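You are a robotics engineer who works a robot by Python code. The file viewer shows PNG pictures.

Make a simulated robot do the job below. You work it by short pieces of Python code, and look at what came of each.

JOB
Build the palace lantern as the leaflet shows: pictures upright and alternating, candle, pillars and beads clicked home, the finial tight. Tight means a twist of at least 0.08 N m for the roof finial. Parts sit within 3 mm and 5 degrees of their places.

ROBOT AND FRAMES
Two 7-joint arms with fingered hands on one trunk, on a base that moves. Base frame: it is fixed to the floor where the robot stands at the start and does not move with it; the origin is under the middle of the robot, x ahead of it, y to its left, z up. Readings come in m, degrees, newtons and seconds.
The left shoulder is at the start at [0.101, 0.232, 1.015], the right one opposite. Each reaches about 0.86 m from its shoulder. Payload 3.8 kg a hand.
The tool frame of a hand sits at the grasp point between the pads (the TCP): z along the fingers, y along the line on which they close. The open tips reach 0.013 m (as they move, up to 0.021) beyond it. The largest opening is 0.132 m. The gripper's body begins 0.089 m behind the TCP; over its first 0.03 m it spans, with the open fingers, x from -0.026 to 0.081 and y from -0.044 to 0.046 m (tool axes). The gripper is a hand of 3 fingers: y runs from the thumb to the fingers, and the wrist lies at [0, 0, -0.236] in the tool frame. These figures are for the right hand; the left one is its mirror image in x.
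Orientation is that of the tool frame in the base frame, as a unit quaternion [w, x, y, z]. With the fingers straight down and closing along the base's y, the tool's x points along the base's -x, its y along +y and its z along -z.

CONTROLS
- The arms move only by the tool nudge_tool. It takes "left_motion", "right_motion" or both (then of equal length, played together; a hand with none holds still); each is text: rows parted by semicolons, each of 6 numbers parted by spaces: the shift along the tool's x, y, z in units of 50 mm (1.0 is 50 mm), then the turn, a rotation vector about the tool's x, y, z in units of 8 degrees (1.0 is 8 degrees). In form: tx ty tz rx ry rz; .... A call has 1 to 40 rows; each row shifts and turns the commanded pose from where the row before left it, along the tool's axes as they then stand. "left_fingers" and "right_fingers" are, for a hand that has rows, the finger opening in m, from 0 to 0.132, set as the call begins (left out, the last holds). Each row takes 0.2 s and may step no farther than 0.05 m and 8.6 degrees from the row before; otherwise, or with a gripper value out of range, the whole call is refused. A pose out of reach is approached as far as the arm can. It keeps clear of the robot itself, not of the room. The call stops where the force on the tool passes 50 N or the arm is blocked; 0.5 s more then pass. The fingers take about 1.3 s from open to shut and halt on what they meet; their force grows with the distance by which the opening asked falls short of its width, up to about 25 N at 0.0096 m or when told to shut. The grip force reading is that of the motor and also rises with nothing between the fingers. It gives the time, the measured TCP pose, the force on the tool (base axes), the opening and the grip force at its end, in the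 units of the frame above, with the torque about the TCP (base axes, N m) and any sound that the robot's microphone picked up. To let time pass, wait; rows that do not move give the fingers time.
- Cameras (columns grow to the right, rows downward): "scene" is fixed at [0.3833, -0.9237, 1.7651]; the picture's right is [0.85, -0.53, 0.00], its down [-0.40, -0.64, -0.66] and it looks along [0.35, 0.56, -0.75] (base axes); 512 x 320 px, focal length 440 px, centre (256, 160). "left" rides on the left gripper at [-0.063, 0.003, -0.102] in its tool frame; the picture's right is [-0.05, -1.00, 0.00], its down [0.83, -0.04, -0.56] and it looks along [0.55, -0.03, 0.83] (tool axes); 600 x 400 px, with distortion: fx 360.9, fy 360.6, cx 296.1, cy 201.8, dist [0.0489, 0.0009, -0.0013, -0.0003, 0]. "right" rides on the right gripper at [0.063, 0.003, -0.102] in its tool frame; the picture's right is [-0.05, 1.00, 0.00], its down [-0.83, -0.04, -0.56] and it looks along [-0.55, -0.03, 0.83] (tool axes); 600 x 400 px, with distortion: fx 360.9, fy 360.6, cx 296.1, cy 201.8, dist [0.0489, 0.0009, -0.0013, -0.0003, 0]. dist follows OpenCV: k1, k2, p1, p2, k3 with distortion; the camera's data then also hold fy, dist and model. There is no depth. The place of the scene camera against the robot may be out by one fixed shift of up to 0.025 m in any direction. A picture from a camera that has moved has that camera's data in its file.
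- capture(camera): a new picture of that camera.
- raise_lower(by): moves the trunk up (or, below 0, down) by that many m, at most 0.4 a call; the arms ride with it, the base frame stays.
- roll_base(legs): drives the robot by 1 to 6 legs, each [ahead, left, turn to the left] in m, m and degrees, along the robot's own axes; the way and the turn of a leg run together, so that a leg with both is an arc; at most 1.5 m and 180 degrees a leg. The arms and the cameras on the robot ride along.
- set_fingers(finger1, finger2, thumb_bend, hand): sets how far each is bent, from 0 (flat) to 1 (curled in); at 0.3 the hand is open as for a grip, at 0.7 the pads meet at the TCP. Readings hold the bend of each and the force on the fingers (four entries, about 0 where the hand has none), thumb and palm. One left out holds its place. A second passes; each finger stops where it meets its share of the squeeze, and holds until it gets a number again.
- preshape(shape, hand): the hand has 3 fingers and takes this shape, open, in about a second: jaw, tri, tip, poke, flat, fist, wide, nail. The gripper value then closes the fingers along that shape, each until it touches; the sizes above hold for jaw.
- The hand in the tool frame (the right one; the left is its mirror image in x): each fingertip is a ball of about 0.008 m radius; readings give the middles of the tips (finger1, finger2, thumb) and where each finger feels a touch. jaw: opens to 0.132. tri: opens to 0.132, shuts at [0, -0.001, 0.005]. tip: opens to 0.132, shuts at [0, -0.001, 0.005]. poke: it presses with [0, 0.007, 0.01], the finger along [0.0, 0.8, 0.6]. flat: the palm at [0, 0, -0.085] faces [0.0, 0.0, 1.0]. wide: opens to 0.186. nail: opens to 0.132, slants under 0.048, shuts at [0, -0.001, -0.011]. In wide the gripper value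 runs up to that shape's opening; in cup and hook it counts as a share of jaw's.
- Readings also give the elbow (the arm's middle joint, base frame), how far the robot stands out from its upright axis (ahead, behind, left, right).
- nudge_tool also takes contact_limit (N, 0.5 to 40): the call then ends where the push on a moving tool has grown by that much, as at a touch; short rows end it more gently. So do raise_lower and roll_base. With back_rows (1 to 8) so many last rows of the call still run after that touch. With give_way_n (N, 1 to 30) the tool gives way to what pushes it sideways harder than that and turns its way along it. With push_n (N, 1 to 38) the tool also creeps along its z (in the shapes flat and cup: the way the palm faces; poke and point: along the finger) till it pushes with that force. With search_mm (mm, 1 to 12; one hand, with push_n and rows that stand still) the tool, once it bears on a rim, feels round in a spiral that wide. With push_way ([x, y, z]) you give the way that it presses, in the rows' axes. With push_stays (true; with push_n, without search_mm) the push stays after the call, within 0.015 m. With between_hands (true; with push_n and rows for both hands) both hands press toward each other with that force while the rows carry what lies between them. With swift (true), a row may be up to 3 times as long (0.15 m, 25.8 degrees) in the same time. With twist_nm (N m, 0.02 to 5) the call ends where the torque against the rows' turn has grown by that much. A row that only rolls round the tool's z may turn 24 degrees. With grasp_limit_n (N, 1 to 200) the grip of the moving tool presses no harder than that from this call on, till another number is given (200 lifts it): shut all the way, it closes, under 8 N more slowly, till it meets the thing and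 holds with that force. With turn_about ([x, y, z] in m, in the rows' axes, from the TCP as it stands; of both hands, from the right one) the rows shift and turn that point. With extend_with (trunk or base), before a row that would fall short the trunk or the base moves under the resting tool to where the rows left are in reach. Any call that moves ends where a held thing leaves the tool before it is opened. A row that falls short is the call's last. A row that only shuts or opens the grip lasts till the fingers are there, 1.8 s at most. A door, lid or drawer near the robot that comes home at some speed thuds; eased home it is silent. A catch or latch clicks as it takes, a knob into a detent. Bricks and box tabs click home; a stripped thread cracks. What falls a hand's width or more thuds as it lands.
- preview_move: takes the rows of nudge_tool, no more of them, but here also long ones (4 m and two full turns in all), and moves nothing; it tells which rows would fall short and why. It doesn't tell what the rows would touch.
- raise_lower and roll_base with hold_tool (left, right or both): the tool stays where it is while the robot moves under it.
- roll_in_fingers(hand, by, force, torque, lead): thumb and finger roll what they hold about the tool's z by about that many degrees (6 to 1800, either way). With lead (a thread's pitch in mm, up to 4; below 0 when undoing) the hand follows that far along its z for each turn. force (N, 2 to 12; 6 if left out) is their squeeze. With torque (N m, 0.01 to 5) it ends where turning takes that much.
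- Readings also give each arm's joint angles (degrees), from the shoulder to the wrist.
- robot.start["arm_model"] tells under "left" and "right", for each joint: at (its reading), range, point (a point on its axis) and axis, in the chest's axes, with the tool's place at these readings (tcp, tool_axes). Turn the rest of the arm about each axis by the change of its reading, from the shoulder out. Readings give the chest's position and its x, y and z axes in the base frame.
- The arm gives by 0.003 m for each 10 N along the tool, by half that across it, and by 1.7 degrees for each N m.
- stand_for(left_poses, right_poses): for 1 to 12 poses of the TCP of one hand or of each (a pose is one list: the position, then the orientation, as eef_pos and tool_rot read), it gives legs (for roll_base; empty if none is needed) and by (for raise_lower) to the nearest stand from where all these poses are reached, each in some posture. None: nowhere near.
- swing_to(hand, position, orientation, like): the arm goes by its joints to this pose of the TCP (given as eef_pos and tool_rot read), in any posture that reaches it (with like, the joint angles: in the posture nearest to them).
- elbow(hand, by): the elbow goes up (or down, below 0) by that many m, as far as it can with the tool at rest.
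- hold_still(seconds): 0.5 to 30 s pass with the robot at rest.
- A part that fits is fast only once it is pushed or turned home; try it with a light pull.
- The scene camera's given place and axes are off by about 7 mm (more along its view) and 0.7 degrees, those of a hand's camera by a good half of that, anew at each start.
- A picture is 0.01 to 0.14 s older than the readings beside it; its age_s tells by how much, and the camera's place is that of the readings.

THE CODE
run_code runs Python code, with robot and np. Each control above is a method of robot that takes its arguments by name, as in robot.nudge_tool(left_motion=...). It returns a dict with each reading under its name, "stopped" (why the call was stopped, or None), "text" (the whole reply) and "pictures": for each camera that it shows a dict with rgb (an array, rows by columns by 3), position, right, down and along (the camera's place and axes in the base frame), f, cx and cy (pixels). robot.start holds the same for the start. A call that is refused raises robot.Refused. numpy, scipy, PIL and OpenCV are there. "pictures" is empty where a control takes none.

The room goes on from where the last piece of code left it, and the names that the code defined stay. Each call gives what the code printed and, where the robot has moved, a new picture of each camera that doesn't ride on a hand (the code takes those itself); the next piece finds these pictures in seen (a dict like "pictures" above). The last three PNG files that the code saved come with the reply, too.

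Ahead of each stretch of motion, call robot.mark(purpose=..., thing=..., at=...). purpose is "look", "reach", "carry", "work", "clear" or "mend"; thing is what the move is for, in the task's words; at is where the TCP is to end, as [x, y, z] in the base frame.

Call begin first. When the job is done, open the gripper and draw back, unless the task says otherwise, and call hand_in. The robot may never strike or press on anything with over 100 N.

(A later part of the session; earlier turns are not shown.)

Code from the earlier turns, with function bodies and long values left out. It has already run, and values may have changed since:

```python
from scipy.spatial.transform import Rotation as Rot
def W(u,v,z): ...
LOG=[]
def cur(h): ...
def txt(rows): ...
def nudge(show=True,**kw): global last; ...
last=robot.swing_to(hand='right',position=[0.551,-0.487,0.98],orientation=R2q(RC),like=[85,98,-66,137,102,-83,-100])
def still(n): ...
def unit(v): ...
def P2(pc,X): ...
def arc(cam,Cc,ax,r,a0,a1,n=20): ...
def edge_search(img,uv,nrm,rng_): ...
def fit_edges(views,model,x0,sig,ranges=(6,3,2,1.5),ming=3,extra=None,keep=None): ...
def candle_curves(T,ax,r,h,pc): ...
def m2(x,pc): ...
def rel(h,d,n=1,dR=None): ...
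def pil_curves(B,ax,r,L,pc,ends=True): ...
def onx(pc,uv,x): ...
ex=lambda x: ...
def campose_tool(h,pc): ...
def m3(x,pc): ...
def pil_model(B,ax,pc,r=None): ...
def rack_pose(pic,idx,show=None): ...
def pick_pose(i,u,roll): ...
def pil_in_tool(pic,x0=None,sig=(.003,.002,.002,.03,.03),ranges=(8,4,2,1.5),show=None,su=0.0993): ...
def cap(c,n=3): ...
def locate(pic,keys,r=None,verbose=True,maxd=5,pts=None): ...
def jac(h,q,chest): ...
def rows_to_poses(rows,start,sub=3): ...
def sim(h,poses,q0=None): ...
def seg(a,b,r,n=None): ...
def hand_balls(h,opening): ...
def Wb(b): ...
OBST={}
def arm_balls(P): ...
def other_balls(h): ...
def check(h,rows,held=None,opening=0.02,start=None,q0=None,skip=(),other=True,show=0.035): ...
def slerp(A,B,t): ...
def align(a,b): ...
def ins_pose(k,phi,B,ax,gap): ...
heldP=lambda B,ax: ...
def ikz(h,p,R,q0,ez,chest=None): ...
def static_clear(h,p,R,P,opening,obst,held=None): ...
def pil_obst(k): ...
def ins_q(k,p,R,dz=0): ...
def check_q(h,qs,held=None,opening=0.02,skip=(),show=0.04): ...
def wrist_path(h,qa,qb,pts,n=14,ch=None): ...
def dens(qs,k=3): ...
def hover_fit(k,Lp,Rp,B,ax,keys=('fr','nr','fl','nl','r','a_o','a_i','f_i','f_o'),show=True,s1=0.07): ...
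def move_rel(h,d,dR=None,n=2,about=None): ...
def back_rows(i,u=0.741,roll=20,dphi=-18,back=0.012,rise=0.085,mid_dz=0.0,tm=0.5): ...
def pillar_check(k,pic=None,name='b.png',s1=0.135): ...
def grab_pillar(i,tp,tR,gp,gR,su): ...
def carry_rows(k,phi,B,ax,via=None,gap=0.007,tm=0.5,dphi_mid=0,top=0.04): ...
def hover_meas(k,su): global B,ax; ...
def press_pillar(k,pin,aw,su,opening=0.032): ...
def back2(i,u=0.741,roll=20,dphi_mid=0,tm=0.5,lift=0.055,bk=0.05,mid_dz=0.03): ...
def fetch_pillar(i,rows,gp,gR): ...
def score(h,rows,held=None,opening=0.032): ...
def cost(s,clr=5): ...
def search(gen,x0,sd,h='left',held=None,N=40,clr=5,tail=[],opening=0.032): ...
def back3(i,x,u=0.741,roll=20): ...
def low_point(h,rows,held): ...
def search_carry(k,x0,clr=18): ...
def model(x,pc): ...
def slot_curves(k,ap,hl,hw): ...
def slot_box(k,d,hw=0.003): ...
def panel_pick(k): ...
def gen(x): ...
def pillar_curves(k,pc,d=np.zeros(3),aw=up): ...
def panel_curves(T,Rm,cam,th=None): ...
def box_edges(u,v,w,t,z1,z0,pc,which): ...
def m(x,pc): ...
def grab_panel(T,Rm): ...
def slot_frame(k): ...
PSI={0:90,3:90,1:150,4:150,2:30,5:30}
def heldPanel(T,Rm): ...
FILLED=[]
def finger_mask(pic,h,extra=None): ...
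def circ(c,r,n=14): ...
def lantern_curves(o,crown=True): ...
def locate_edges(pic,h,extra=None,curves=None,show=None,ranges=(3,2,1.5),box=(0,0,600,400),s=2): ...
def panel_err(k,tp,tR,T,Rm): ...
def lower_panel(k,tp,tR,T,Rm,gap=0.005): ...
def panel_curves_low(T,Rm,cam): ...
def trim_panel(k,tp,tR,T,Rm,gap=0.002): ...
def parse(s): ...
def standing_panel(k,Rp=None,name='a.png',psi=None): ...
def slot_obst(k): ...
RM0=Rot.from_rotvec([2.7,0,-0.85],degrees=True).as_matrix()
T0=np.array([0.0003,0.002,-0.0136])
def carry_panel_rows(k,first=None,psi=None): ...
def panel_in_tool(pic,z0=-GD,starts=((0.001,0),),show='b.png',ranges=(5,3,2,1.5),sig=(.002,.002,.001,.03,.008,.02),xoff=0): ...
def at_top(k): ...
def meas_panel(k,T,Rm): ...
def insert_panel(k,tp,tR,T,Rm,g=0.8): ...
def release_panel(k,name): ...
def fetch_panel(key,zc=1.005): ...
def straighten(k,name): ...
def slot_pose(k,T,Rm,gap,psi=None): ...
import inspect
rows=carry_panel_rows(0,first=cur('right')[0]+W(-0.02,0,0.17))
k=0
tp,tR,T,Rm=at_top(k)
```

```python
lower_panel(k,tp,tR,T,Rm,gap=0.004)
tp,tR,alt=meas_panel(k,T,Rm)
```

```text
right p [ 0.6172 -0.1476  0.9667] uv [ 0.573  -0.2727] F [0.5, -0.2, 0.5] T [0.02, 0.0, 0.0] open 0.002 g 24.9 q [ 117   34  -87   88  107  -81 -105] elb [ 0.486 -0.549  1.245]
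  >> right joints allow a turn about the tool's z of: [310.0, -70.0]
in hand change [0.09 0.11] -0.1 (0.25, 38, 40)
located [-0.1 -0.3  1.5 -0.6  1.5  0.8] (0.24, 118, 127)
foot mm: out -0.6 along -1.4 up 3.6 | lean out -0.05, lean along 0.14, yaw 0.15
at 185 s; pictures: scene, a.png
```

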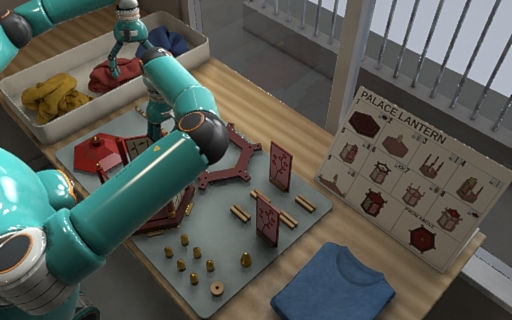

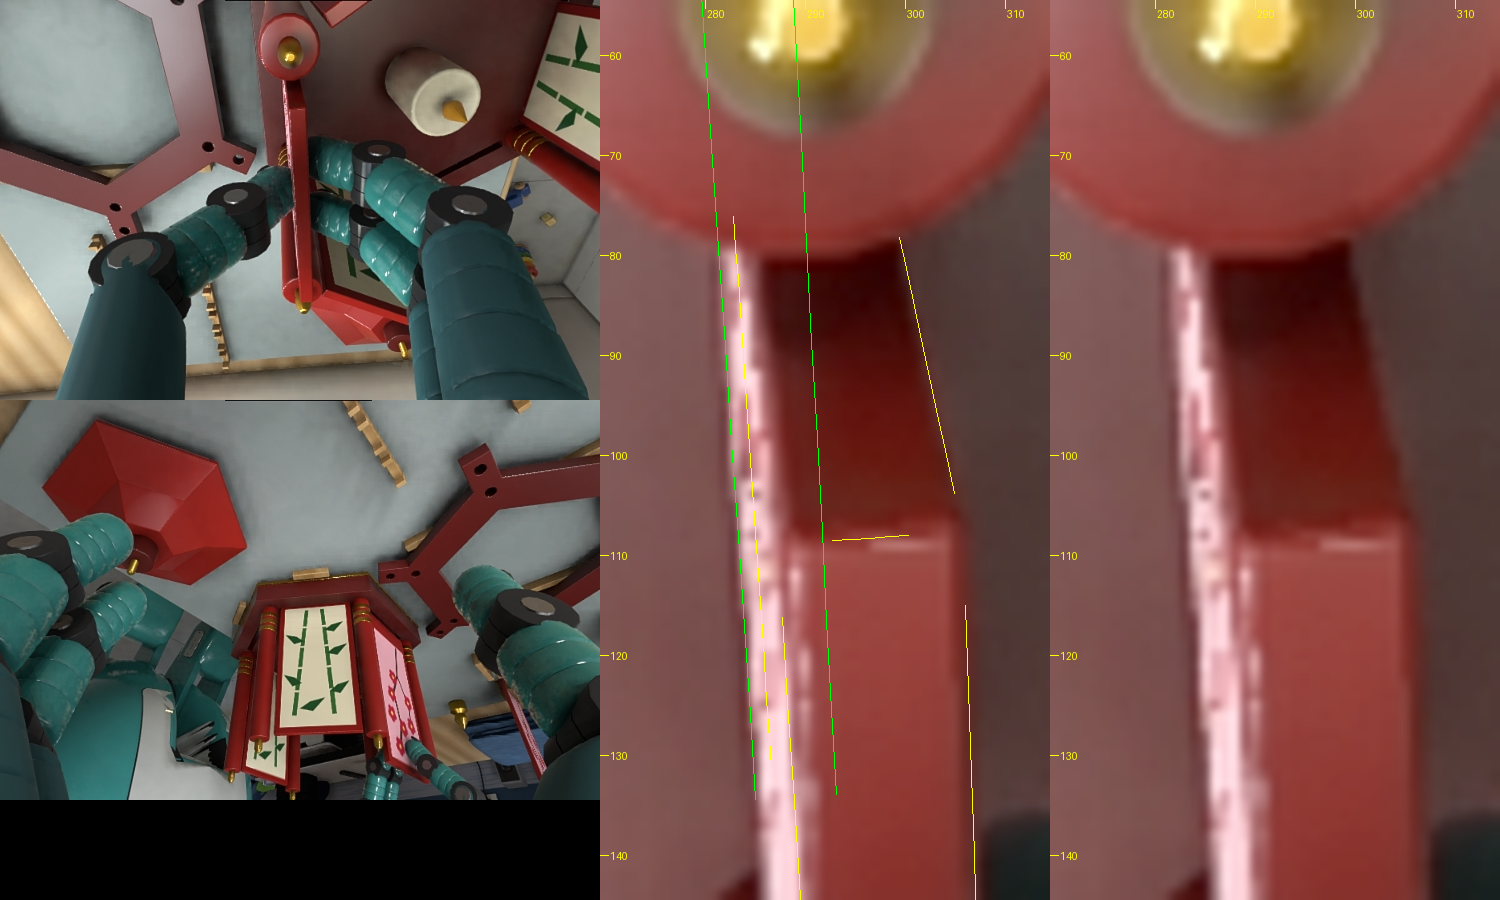

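```python
depth=insert_panel(k,tp,tR,T,Rm,0.7)
```

```text
STOPPED stopped in row 7 (right hand): the force on the tool changed by as much as was asked; the commanded pose now lies on the row's line, as far along as the tool got
right p [ 0.6157 -0.1447  0.9461] uv [ 0.5722 -0.2695] F [0.1, 0.0, 1.2] T [0.02, -0.01, 0.0] open 0.0021 g 25.2 q [ 115   33  -88   87  106  -80 -104] elb [ 0.488 -0.551  1.234]
  >> right joints allow a turn about the tool's z of: [310.0, -70.0] | stopped in row 7 (right hand): the force on the tool changed by as much as was asked; the commanded pose now lies on the row's line, as far along as the tool got
depth mm 17.0
at 187 s; pictures: scene
```

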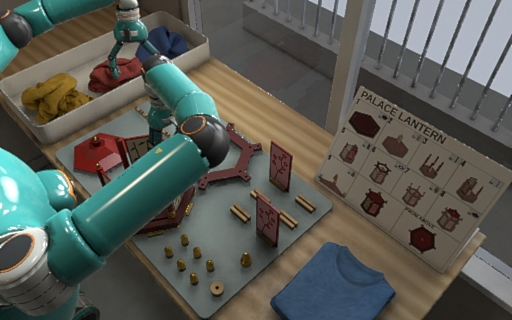

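```python
x=release_panel(k,'plum blossom picture'); print(x)
```

```text
located [-0.6 -1.   1.2 -1.8 -0.6  1.8] (0.29, 93, 100)
panel 0 lean out deg -2.33 along -0.2 dz 0.3 yaw 0.33 (0.58, 46, 58)
[-0.0407 -0.0002  0.0003  0.0057]
at 189 s; pictures: scene, a.png
```

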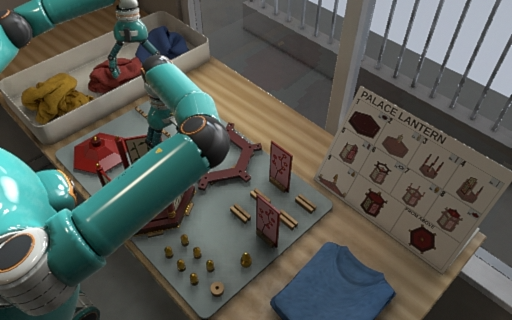

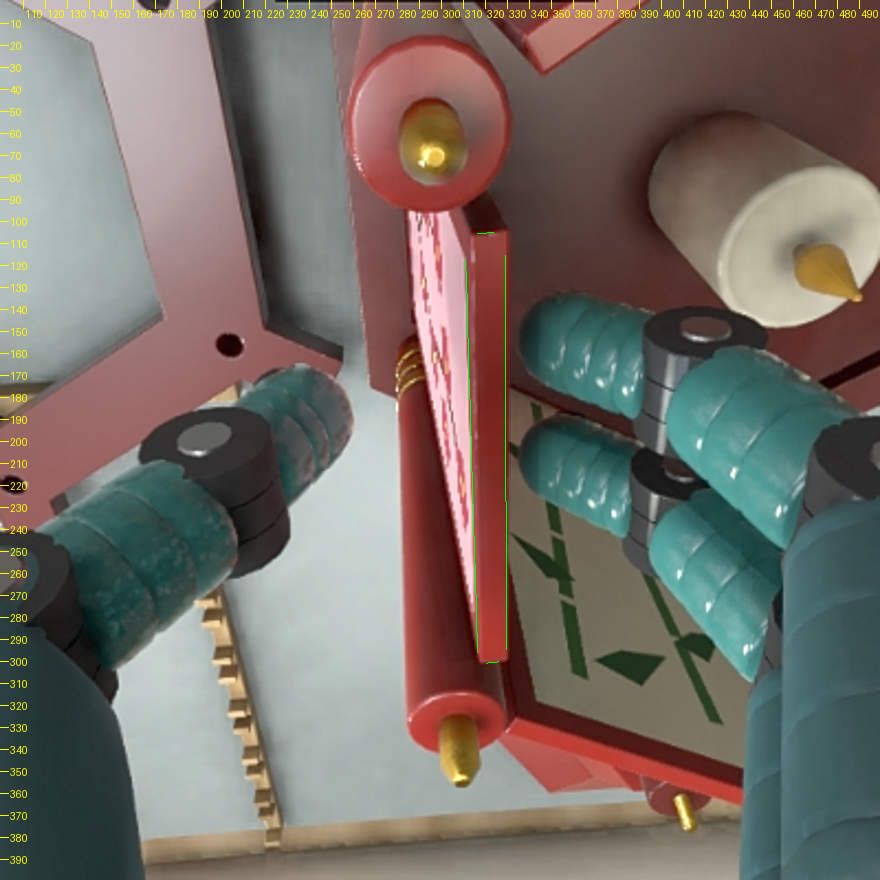

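```python
print(last['right_fingertips'],cur('right')[0])
x=straighten(k,'plum blossom picture'); print(x)
```

```text
[[0.0117, 0.021, 0.005], [-0.012, 0.0216, 0.0041], [-0.0004, -0.0224, 0.0043]] [ 0.6158 -0.1446  0.9459]
[2.0, 2.5, 0.1, 0.0, 4.4, 0.0] [[0.0123, 0.0093, 0.0041], [-0.0112, 0.0091, 0.0039], [0.0, -0.0082, 0.002]]
located [-0.7 -1.   1.3 -2.1 -0.6  2.2] (0.26, 109, 114)
panel 0 lean out deg 0.12 along -0.2 dz 0.7 yaw -0.76 (0.33, 48, 58)
located [-0.7 -1.   1.2 -2.  -0.6  1.9] (0.29, 92, 99)
panel 0 lean out deg -1.68 along 0.3 dz 0.3 yaw 0.02 (0.34, 49, 58)
[-0.0292  0.0003  0.0003  0.0004]
at 192 s; pictures: scene, b.png, a.png
```

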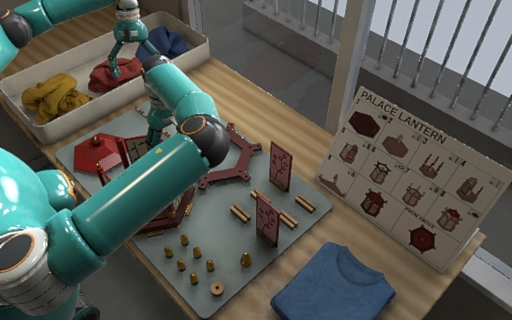

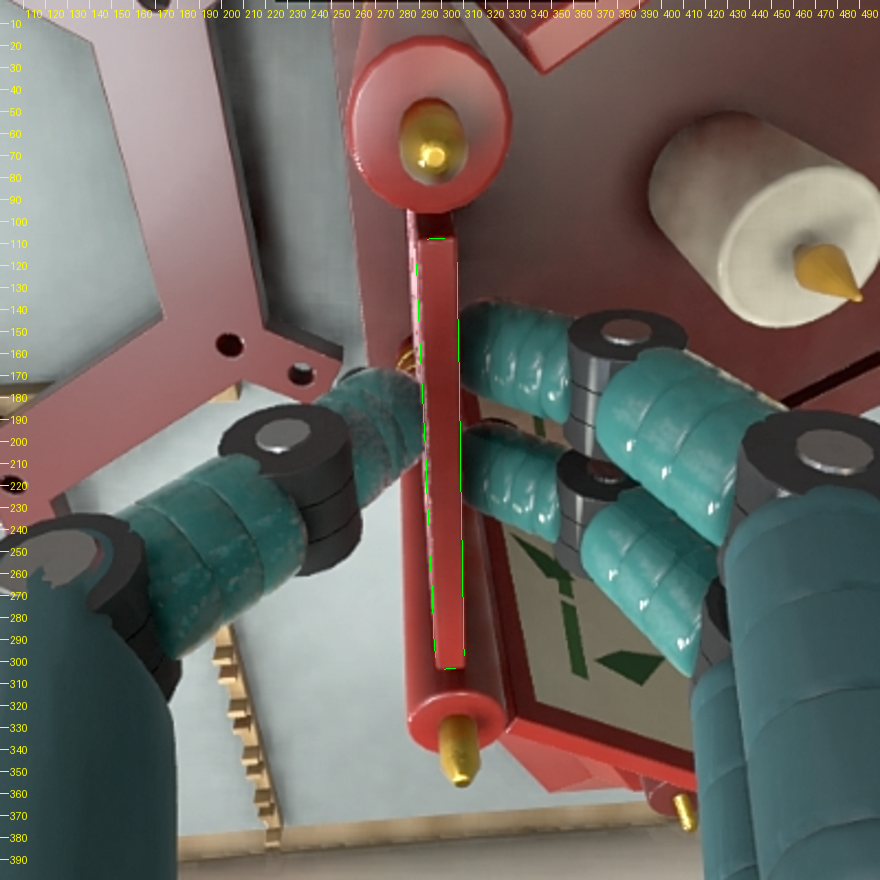

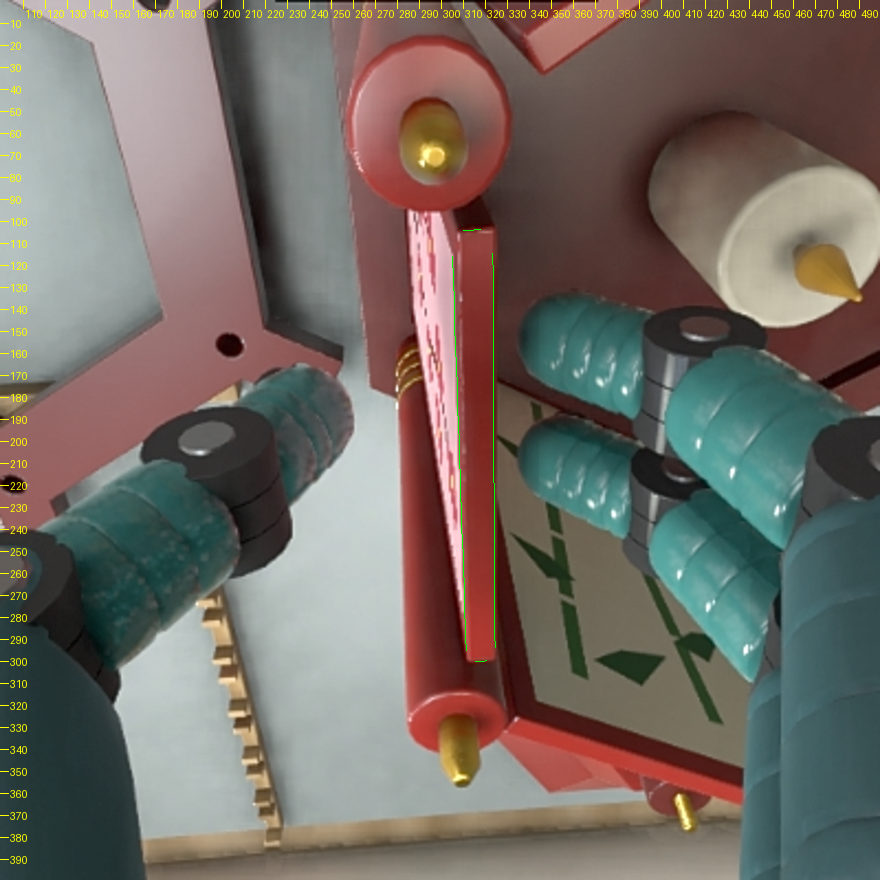

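```python
for i,(kw,r) in enumerate(LOG[-40:]):
    if 'right_fingers' in kw:
        print(i,kw['right_fingers'],round(r['time'],1) if 'time' in r else '',{k_:r[k_] for k_ in r if k_.startswith('right') and ('open' in k_ or 'grip' in k_ or 'finger' in k_)})
standing_panel(k)
```

```text
9 0.03  {'right_opening': 0.0298, 'right_finger forces': [0.0, 0.0, 0.0, 0.0, 0.0, 0.0], 'right_fingertips': [[0.0124, 0.0221, 0.0047], [-0.0117, 0.0228, 0.0057], [-0.0002, -0.0234, 0.0036]]}
10 0.02  {'right_opening': 0.0193, 'right_finger forces': [0.0, 0.0, 0.0, 0.1, 0.1, 0.1], 'right_fingertips': [[0.012, 0.0183, 0.0048], [-0.0122, 0.0179, 0.0052], [-0.0001, -0.0195, 0.004]]}
11 0.0  {'right_opening': 0.0002, 'right_finger forces': [11.4, 11.0, 0.1, 0.1, 22.3, 0.0], 'right_fingertips': [[0.0112, 0.0081, 0.0047], [-0.0113, 0.0095, 0.005], [-0.0004, -0.0071, 0.0036]]}
16 0.028  {'right_opening': 0.0277, 'right_finger forces': [0.0, 0.1, 0.0, 0.0, 0.0, 0.1], 'right_fingertips': [[0.0113, 0.0216, 0.0046], [-0.0118, 0.0215, 0.005], [-0.0001, -0.0229, 0.0033]]}
18 0.0  {'right_opening': 0.002, 'right_finger forces': [1.5, 1.3, 0.0, 0.0, 2.5, 0.0], 'right_fingertips': [[0.0118, 0.0092, 0.0053], [-0.0113, 0.0089, 0.0056], [0.0004, -0.0105, 0.0035]]}
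22 0.028  {'right_opening': 0.0275, 'right_finger forces': [0.0, 0.0, 0.0, 0.0, 0.1, 0.1], 'right_fingertips': [[0.0125, 0.022, 0.0063], [-0.0116, 0.0222, 0.0057], [-0.0001, -0.0237, 0.0041]]}
23 0.0068  {'right_opening': 0.0078, 'right_finger forces': [1.3, 0.9, 0.1, 0.1, 2.1, 0.0], 'right_fingertips': [[0.0121, 0.009, 0.0037], [-0.0114, 0.0098, 0.0037], [0.0014, -0.0098, 0.0027]]}
24 0.028  {'right_opening': 0.0287, 'right_finger forces': [0.0, 0.0, 0.0, 0.0, 0.0, 0.0], 'right_fingertips': [[0.0121, 0.0219, 0.0045], [-0.0122, 0.0218, 0.0052], [0.0005, -0.0236, 0.0035]]}
26 0.0  {'right_opening': 0.0026, 'right_finger forces': [3.3, 5.0, 0.1, 0.0, 8.2, 0.0], 'right_fingertips': [[0.0129, 0.0069, 0.0048], [-0.0119, 0.0069, 0.0048], [-0.0002, -0.0112, 0.0047]]}
30 0.028  {'right_opening': 0.0275, 'right_finger forces': [0.0, 0.0, 0.1, 0.0, 0.0, 0.0], 'right_fingertips': [[0.0126, 0.0218, 0.0046], [-0.0126, 0.0228, 0.0051], [-0.0003, -0.0226, 0.0035]]}
33 0.0  {'right_opening': 0.0018, 'right_finger forces': [10.7, 11.2, 0.0, 0.0, 21.7, 0.0], 'right_fingertips': [[0.0118, 0.0085, 0.0049], [-0.0116, 0.0072, 0.0055], [-0.0005, -0.0077, 0.0032]]}
37 0.028  {'right_opening': 0.0284, 'right_finger forces': [0.0, 0.0, 0.0, 0.0, 0.0, 0.0], 'right_fingertips': [[0.0117, 0.021, 0.005], [-0.012, 0.0216, 0.0041], [-0.0004, -0.0224, 0.0043]]}
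38 0.0068  {'right_opening': 0.0083, 'right_finger forces': [2.0, 2.5, 0.1, 0.0, 4.4, 0.0], 'right_fingertips': [[0.0123, 0.0093, 0.0041], [-0.0112, 0.0091, 0.0039], [0.0, -0.0082, 0.002]]}
39 0.028  {'right_opening': 0.0277, 'right_finger forces': [0.0, 0.0, 0.1, 0.1, 0.0, 0.0], 'right_fingertips': [[0.0116, 0.0215, 0.0053], [-0.0118, 0.0221, 0.0048], [0.001, -0.0231, 0.0037]]}
located [-0.7 -1.   1.2 -2.  -0.6  1.9] (0.29, 92, 99)
panel 0 lean out deg -1.67 along 0.3 dz 0.3 yaw 0.02 (0.34, 50, 58)
at 192 s; pictures: a.png
```

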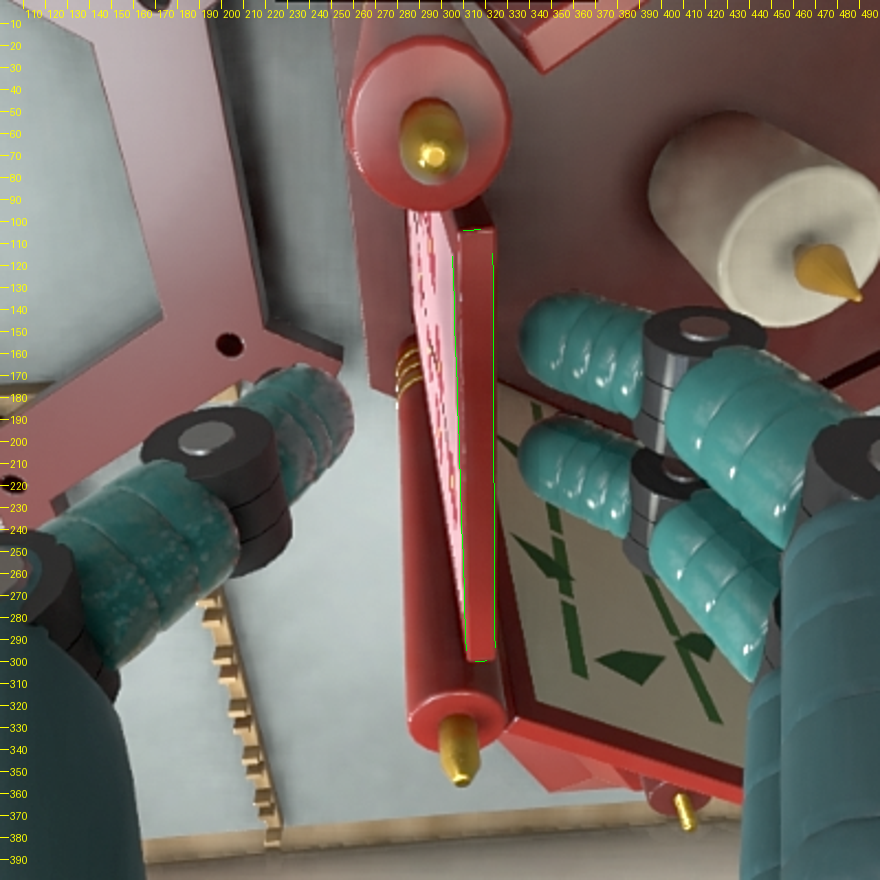

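```python
robot.mark(purpose='mend',thing='plum blossom picture',at=cur('right')[0].tolist())
nudge(right_motion=still(3),right_fingers=0.0105); print(last['right_finger forces'],last['right_fingertips'])
x=standing_panel(k)
```

```text
right p [ 0.6158 -0.1446  0.9459] uv [ 0.5723 -0.2695] F [0.0, 0.5, -0.1] T [0.01, 0.0, 0.0] open 0.0118 g 0.1 q [ 115   33  -88   87  105  -80 -104] elb [ 0.488 -0.551  1.234]
  >> right joints allow a turn about the tool's z of: [310.0, -70.0]
[0.0, 0.0, 0.0, 0.0, 0.1, 0.1] [[0.0124, 0.013, 0.0066], [-0.0118, 0.0132, 0.005], [0.0003, -0.0143, 0.0027]]
located [-0.6 -1.   1.3 -2.3 -0.6  1.9] (0.28, 104, 110)
panel 0 lean out deg 0.22 along 0.3 dz 0.2 yaw 0.16 (0.2, 55, 58)
at 193 s; pictures: scene, a.png
```

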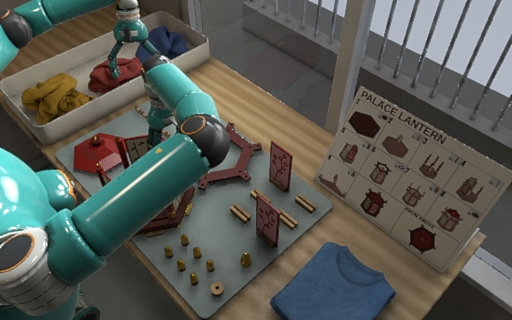

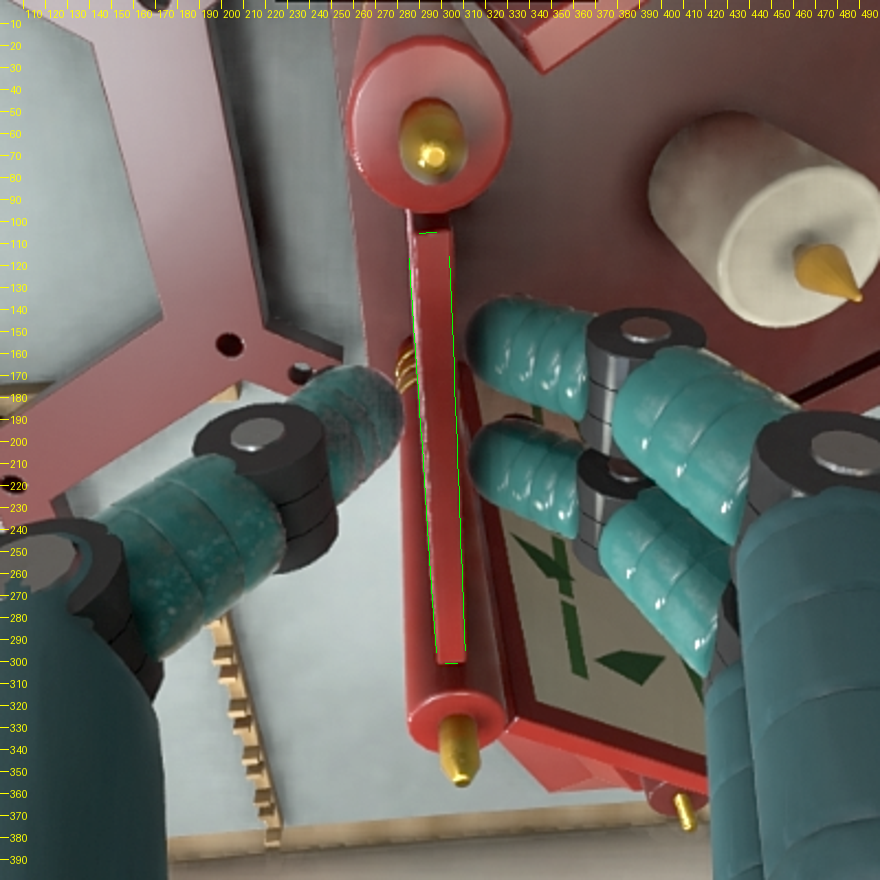

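```python
src=inspect.getsource(fetch_panel).replace("r=nudge(right_motion=txt(rows)); assert","r=nudge(right_motion=still(1)+'; '+txt(rows),right_fingers=0.028); assert")
exec(src)
def release_panel(k,name,psi=None):
    robot.mark(purpose='clear',thing=name,at=cur('right')[0].tolist())
    nudge(right_motion=still(3),right_fingers=0.011,show=False); print(last['right_opening'],last['right_finger forces']); FILLED.append(k); OBST['S%d'%k]=slot_obst(k)
    return standing_panel(k,psi=psi)
T,Rm=fetch_panel('20')
print(T,Rot.from_matrix(Rm).as_rotvec(degrees=True))
rows=carry_panel_rows(2,first=cur('right')[0]+W(-0.085,0,0.17))
```

```text
11 rows; clear mm: {'hand-panel20': (10, 10), 'hand-Pfr': (18, 3), 'hand-S0': (9, 1)} | q [ 106.   31.  -88.   30.  104.  -87. -160.] elb [ 0.493 -0.549  1.181] ikerr 0.0
right p [ 0.8679 -0.2991  0.9322] uv [ 0.7867 -0.473 ] F [0.7, 0.2, 0.1] T [-0.01, -0.01, -0.03] open 0.0269 g 0.0 q [ 106   30  -85   27  102  -87 -161] elb [ 0.495 -0.544  1.178]
  >> right joints allow a turn about the tool's z of: [330.0, -10.0]
panel top mm [ -0.1   5.1 -13.9] rot deg [-0.18  0.36  0.08] (0.16, 78, 83) foot [  0.9   5.6 142.1]
right p [ 0.8643 -0.2994  0.9339] uv [ 0.7832 -0.4726] F [0.1, 1.1, 0.0] T [0.03, 0.03, 0.01] open 0.0018 g 25.2 q [ 106   32  -85   32  102  -87 -159] elb [ 0.493 -0.556  1.182]
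  >> right joints allow a turn about the tool's z of: [330.0, -10.0]
[11.1, 11.1, 0.0, 0.0, 21.9, 0.0]
panel top mm [  0.3   2.  -15. ] rot deg [0.26 0.33 0.27] (0.17, 82, 83) foot [  1.2   1.3 141. ]
[ 0.0003  0.002  -0.015 ] [0.2569 0.3344 0.2698]
16 rows; clear mm: {'held-Pfr': (18, 11), 'held-Pnl': (18, 16), 'held-Pl': (18, 16), 'held-table': (6, 1)} | q [141.  31. -82.  93. 128. -84. -29.] elb [ 0.428 -0.5    1.368] ikerr 0.0
every row is in reach
at 199 s; pictures: scene, b.png
```

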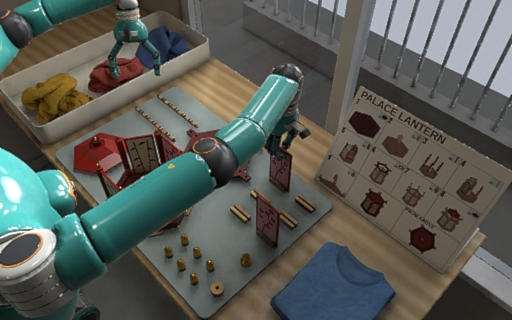

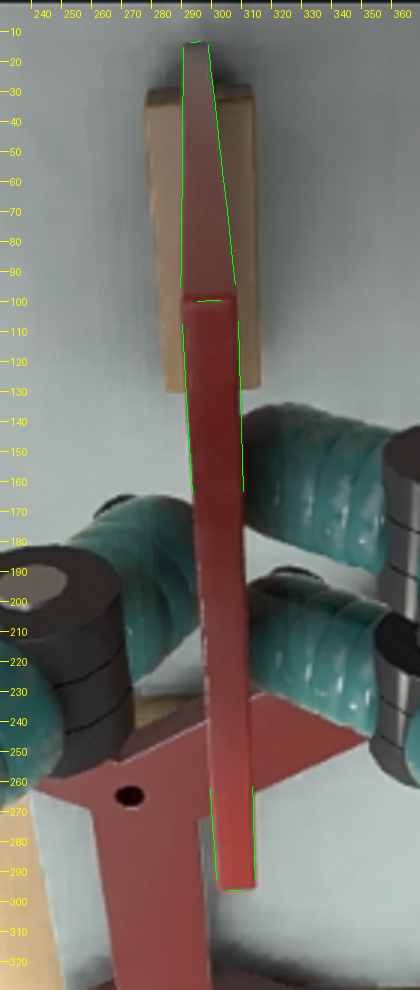

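```python
k=2
robot.mark(purpose='carry',thing='plum blossom picture',at=slot_pose(k,T0,RM0,-0.017)[0].tolist())
r=nudge(right_motion=still(1)+'; '+txt(rows))
tp,tR,T,Rm=at_top(k)
```

```text
right p [ 0.4733 -0.0965  1.1294] uv [ 0.4429 -0.1928] F [0.0, -0.3, 0.2] T [0.01, 0.01, -0.01] open 0.0018 g 24.5 q [141  31 -84  93 129 -83 -29] elb [ 0.421 -0.5    1.373]
  >> right joints allow a turn about the tool's z of: [220.0, -150.0]
panel top mm [  0.2   2.5 -15.5] rot deg [2.79 0.31 0.32] (0.19, 79, 83) foot [  1.   -5.1 140.3]
located [-0.4 -0.1  0.4  0.2  0.3  0.3] (0.3, 115, 147)
foot mm: out 1.9 along 1.7 up 166.7 | lean out 0.37, lean along -0.49, yaw -1.56
at 203 s; pictures: scene, b.png, a.png
```

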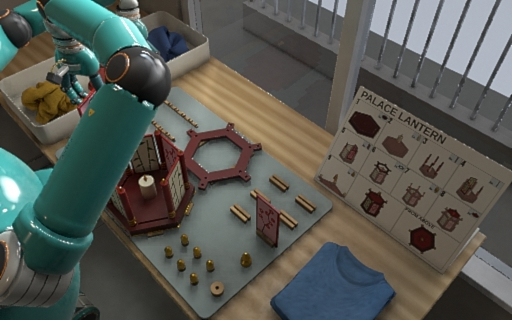

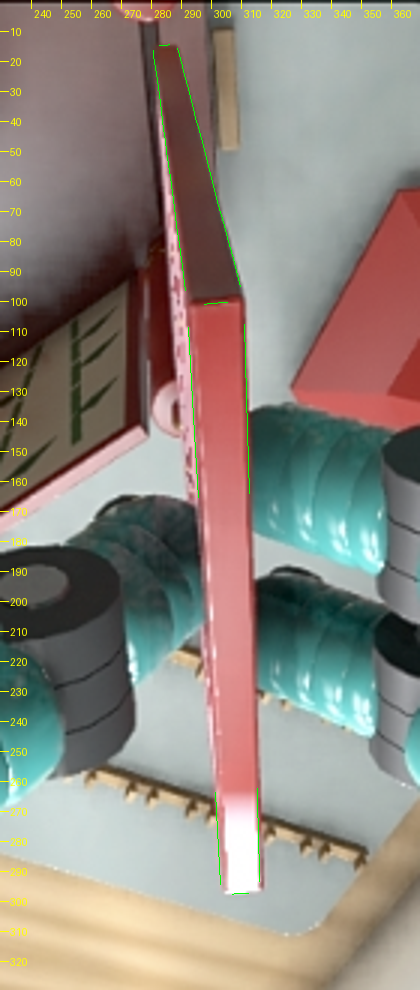

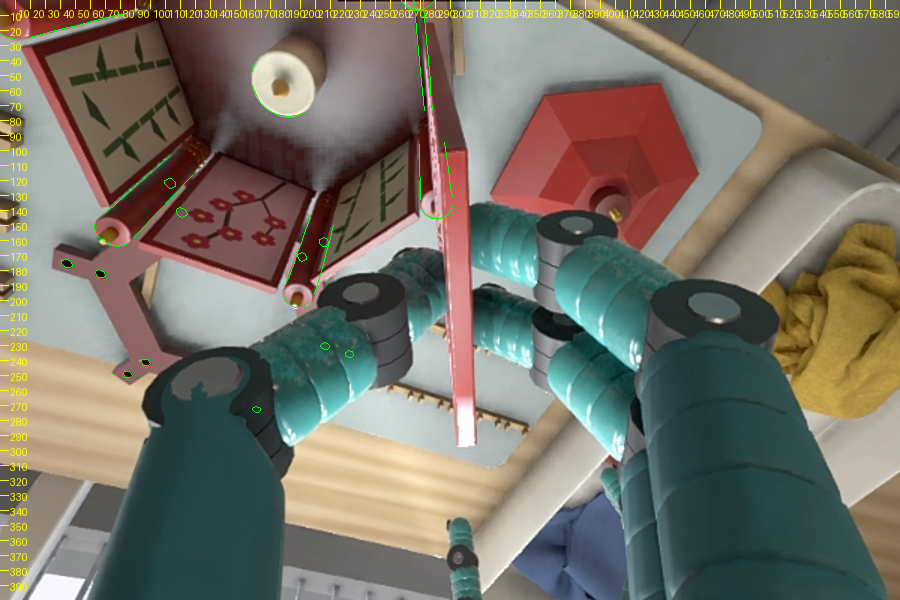

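```python
lower_panel(k,tp,tR,T,Rm,gap=0.004)
tp,tR,alt=meas_panel(k,T,Rm)
```

```text
right p [ 0.4763 -0.0966  0.9692] uv [ 0.4458 -0.1935] F [-0.9, 0.5, -0.7] T [0.02, 0.01, -0.02] open 0.0018 g 24.9 q [132  25 -95 103 114 -65 -23] elb [ 0.457 -0.484  1.309]
  >> right joints allow a turn about the tool's z of: [230.0, -150.0]
in hand change [-0.03 -0.03] -0.05 (0.38, 37, 40)
located [ 0.8 -0.5  0.3  0.6  0.9 -2. ] (0.34, 65, 90)
foot mm: out 0.2 along -1.5 up 7.0 | lean out 0.70, lean along 0.20, yaw -0.05
at 205 s; pictures: scene, a.png
```

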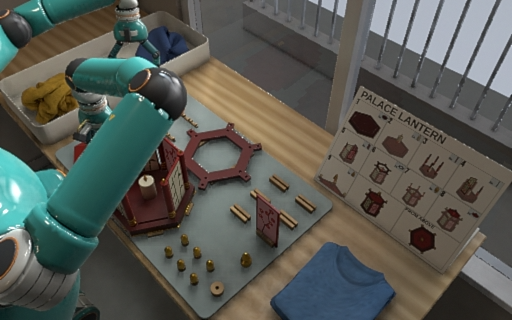

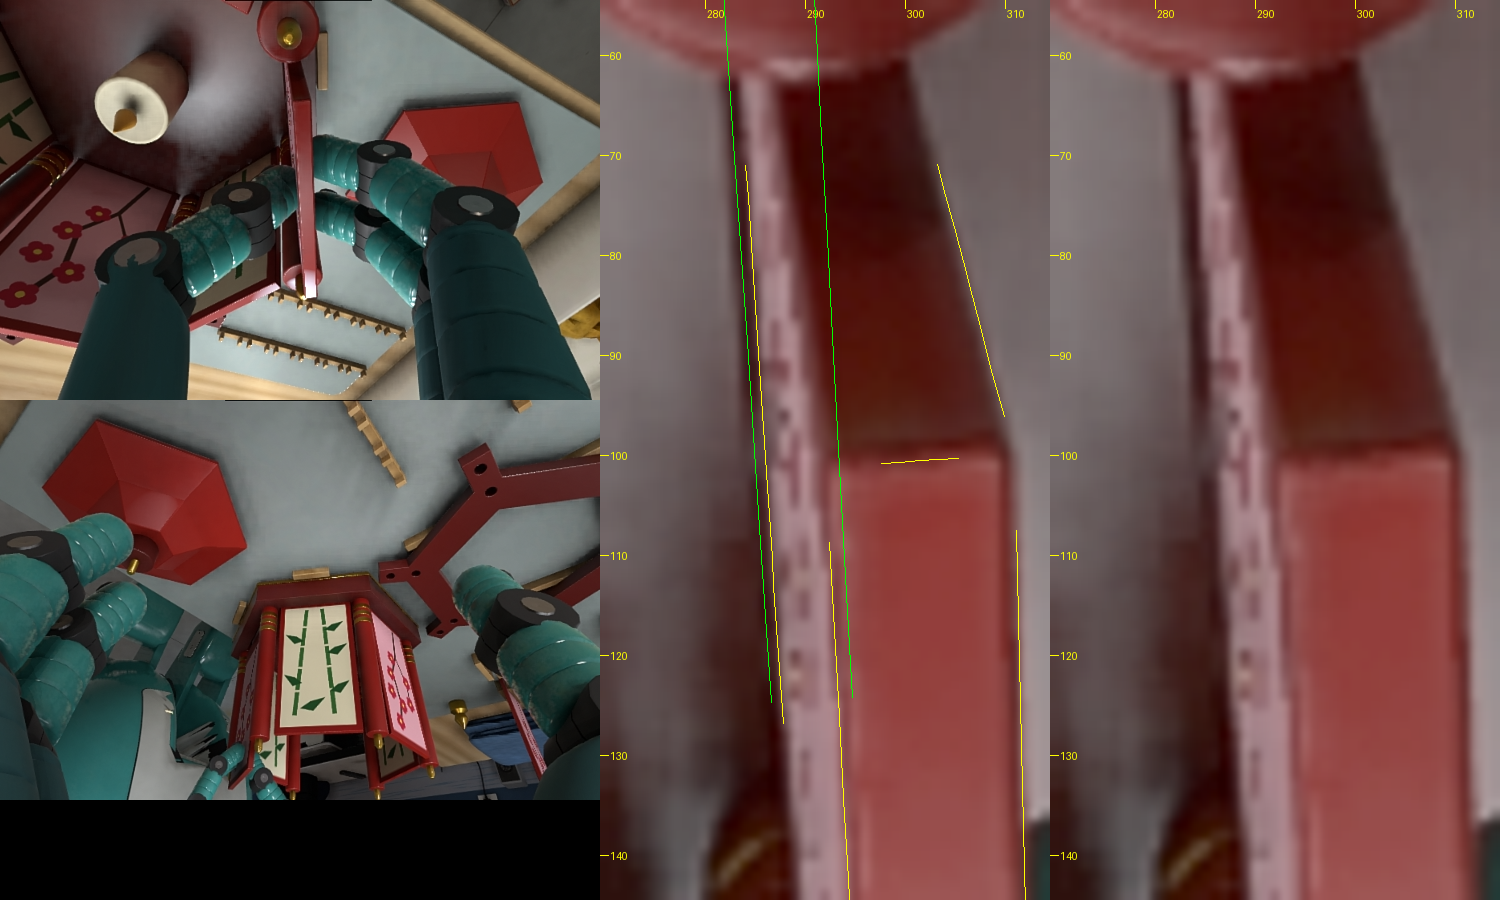

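```python
depth=insert_panel(k,tp,tR,T,Rm,0.6)
print(cur('right')[0][2])
```

```text
STOPPED stopped in row 7 (right hand): the force on the tool changed by as much as was asked; the commanded pose now lies on the row's line, as far along as the tool got
right p [ 0.4766 -0.0968  0.9453] uv [ 0.4461 -0.1938] F [1.3, 0.2, 0.8] T [-0.05, 0.02, 0.03] open 0.0022 g 25.2 q [130  24 -97 104 112 -62 -22] elb [ 0.463 -0.473  1.301]
  >> right joints allow a turn about the tool's z of: [230.0, -150.0] | stopped in row 7 (right hand): the force on the tool changed by as much as was asked; the commanded pose now lies on the row's line, as far along as the tool got
depth mm 16.9
0.9453
at 207 s; pictures: scene
```

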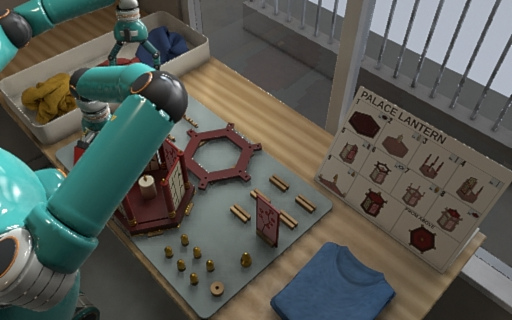

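```python
x=release_panel(k,'plum blossom picture'); print(x)
```

```text
0.012 [0.0, 0.0, 0.1, 0.0, 0.0, 0.0]
located [ 0.6 -1.1  0.4 -2.  -1.3  0.2] (0.25, 55, 61)
panel 2 lean out deg -0.23 along -0.5 dz 0.0 yaw -0.40 (0.35, 47, 58)
[-0.0039 -0.0005  0.     -0.0069]
at 208 s; pictures: scene, a.png
```

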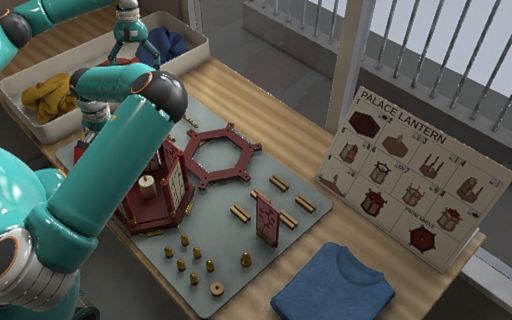

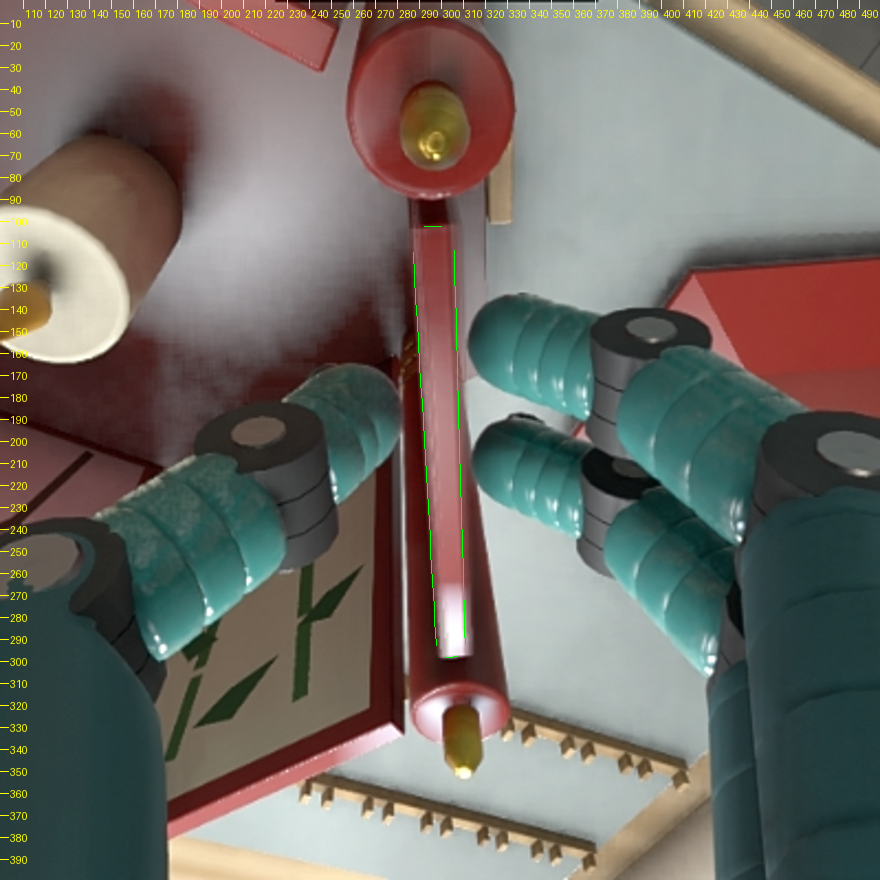

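```python
T,Rm=fetch_panel('01')
print(T,Rot.from_matrix(Rm).as_rotvec(degrees=True))
rows=carry_panel_rows(4,first=cur('right')[0]+W(-0.02,0.0,0.17))
rows2=carry_panel_rows(4,first=cur('right')[0]+W(-0.02,0.0,0.17),psi=-30)
```

```text
15 rows; clear mm: {'hand-panel01': (10, 14), 'hand-Pr': (18, 7), 'hand-S2': (9, 1)} | q [ 108.   72.  -97.   95.  104.  -74. -138.] elb [ 0.4   -0.746  1.244] ikerr 0.0
right p [ 0.7364 -0.4298  0.9318] uv [ 0.6309 -0.5735] F [0.3, 0.6, -0.2] T [-0.01, 0.01, 0.0] open 0.0286 g 0.0 q [ 106   72  -95   94  103  -75 -138] elb [ 0.394 -0.748  1.238]
  >> right joints allow a turn about the tool's z of: [320.0, -30.0]
panel top mm [ -1.7   0.1 -14.3] rot deg [ 0.04  0.32 -0.04] (0.11, 82, 83) foot [ -0.9  -0.  141.7]
right p [ 0.7364 -0.4299  0.9322] uv [ 0.6309 -0.5736] F [-1.0, -1.0, 0.2] T [-0.01, 0.02, 0.02] open 0.0019 g 24.8 q [ 106   72  -95   94  103  -75 -138] elb [ 0.394 -0.748  1.238]
  >> right joints allow a turn about the tool's z of: [320.0, -30.0]
[3.2, 5.5, 0.0, 0.1, 8.5, 0.0]
panel top mm [ -1.7  -0.7 -14.2] rot deg [-0.3   0.3   0.45] (0.11, 74, 83) foot [ -0.9   0.1 141.8]
[-0.0017 -0.0007 -0.0142] [-0.3041  0.2979  0.4532]
14 rows; clear mm: {'held-Pr': (16, 14), 'held-Pnr': (18, 14), 'held-table': (3, 1)} | q [ 131.   54.  -76.  113.  124.  -93. -150.] elb [ 0.421 -0.633  1.348] ikerr 0.0
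every row is in reach
22 rows; clear mm: {'held-Pr': (15, 21), 'held-Pnr': (17, 22), 'held-table': (4, 1)} | q [149.  58. -98. 117. 132. -76.  21.] elb [ 0.365 -0.638  1.41 ] ikerr 0.0
every row is in reach
at 214 s; pictures: scene, b.png
```

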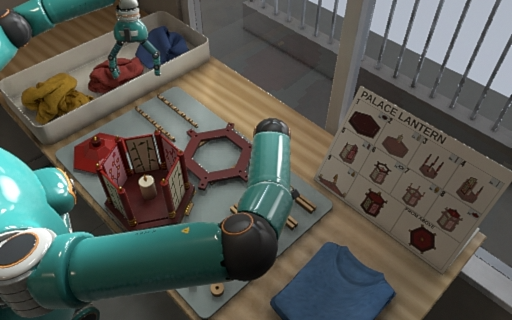

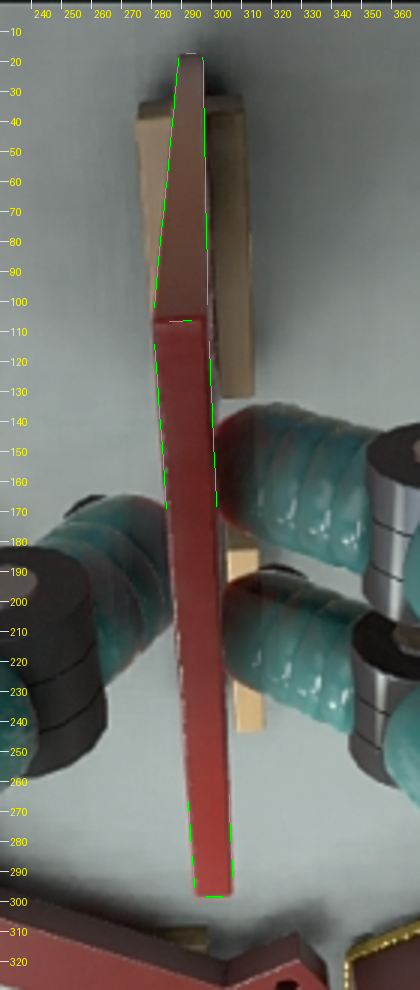

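```python
k=4
robot.mark(purpose='carry',thing='plum blossom picture',at=slot_pose(k,T0,RM0,-0.017)[0].tolist())
r=nudge(right_motion=still(2)+'; '+txt(rows))
tp,tR,T,Rm=at_top(k)
```

```text
right p [ 0.5076 -0.2429  1.1317] uv [ 0.446  -0.3431] F [-0.5, -0.9, -0.9] T [0.02, -0.01, -0.01] open 0.002 g 25.1 q [ 131   53  -76  113  124  -92 -150] elb [ 0.417 -0.633  1.35 ]
  >> right joints allow a turn about the tool's z of: [350.0, -30.0]
panel top mm [ -1.2   0.5 -15.1] rot deg [4.13 0.36 1.11] (0.26, 82, 83) foot [ -0.1 -10.8 140.5]
located [-0.2 -0.3 -0.3 -0.5 -0.4  1.4] (0.35, 72, 86)
foot mm: out -5.9 along 2.3 up 170.1 | lean out 1.76, lean along -0.43, yaw -1.89
at 218 s; pictures: scene, b.png, a.png
```

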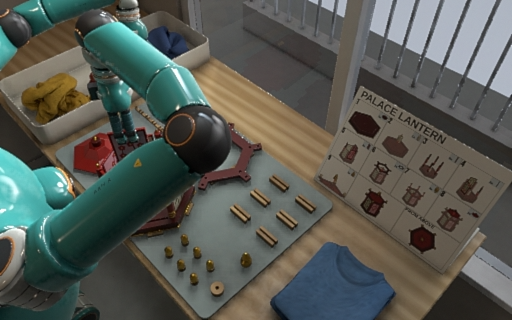

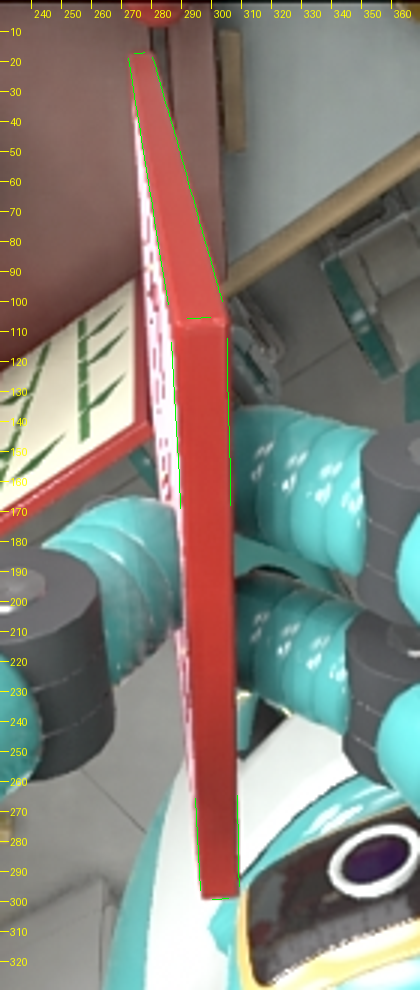

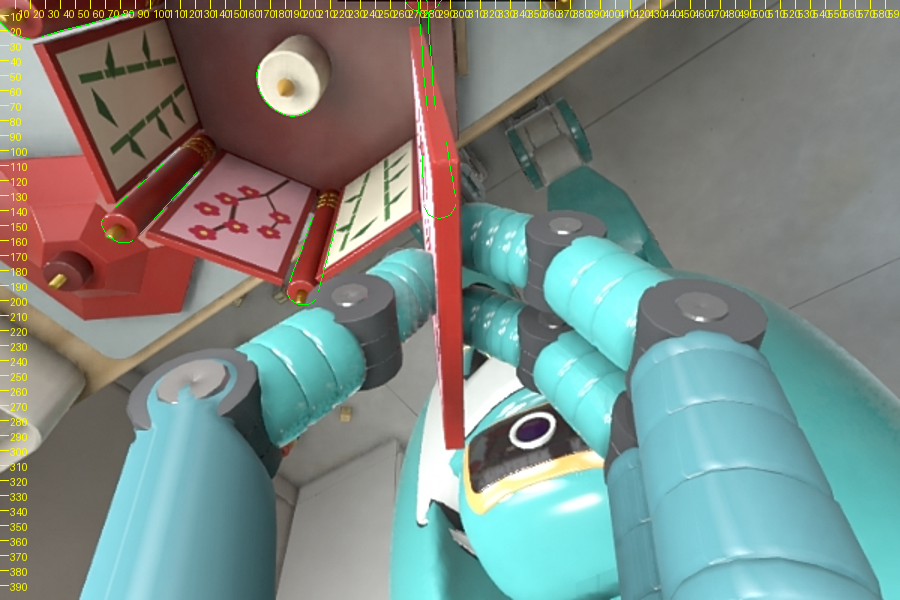

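```python
lower_panel(k,tp,tR,T,Rm,gap=0.004)
tp,tR,alt=meas_panel(k,T,Rm)
```

```text
right p [ 0.5048 -0.2441  0.9676] uv [ 0.443  -0.3437] F [-0.8, -0.3, 1.2] T [-0.01, 0.03, -0.03] open 0.002 g 25.0 q [ 119   48  -88  123  106  -77 -145] elb [ 0.463 -0.62   1.278]
  >> right joints allow a turn about the tool's z of: [360.0, -30.0]
in hand change [0.18 0.22] 0.03 (0.26, 39, 40)
located [ 0.2 -0.8  0.6 -2.3 -0.1 -2. ] (0.28, 37, 41)
foot mm: out -0.1 along -1.3 up 3.3 | lean out 0.10, lean along 0.48, yaw -0.01
at 220 s; pictures: scene, a.png
```

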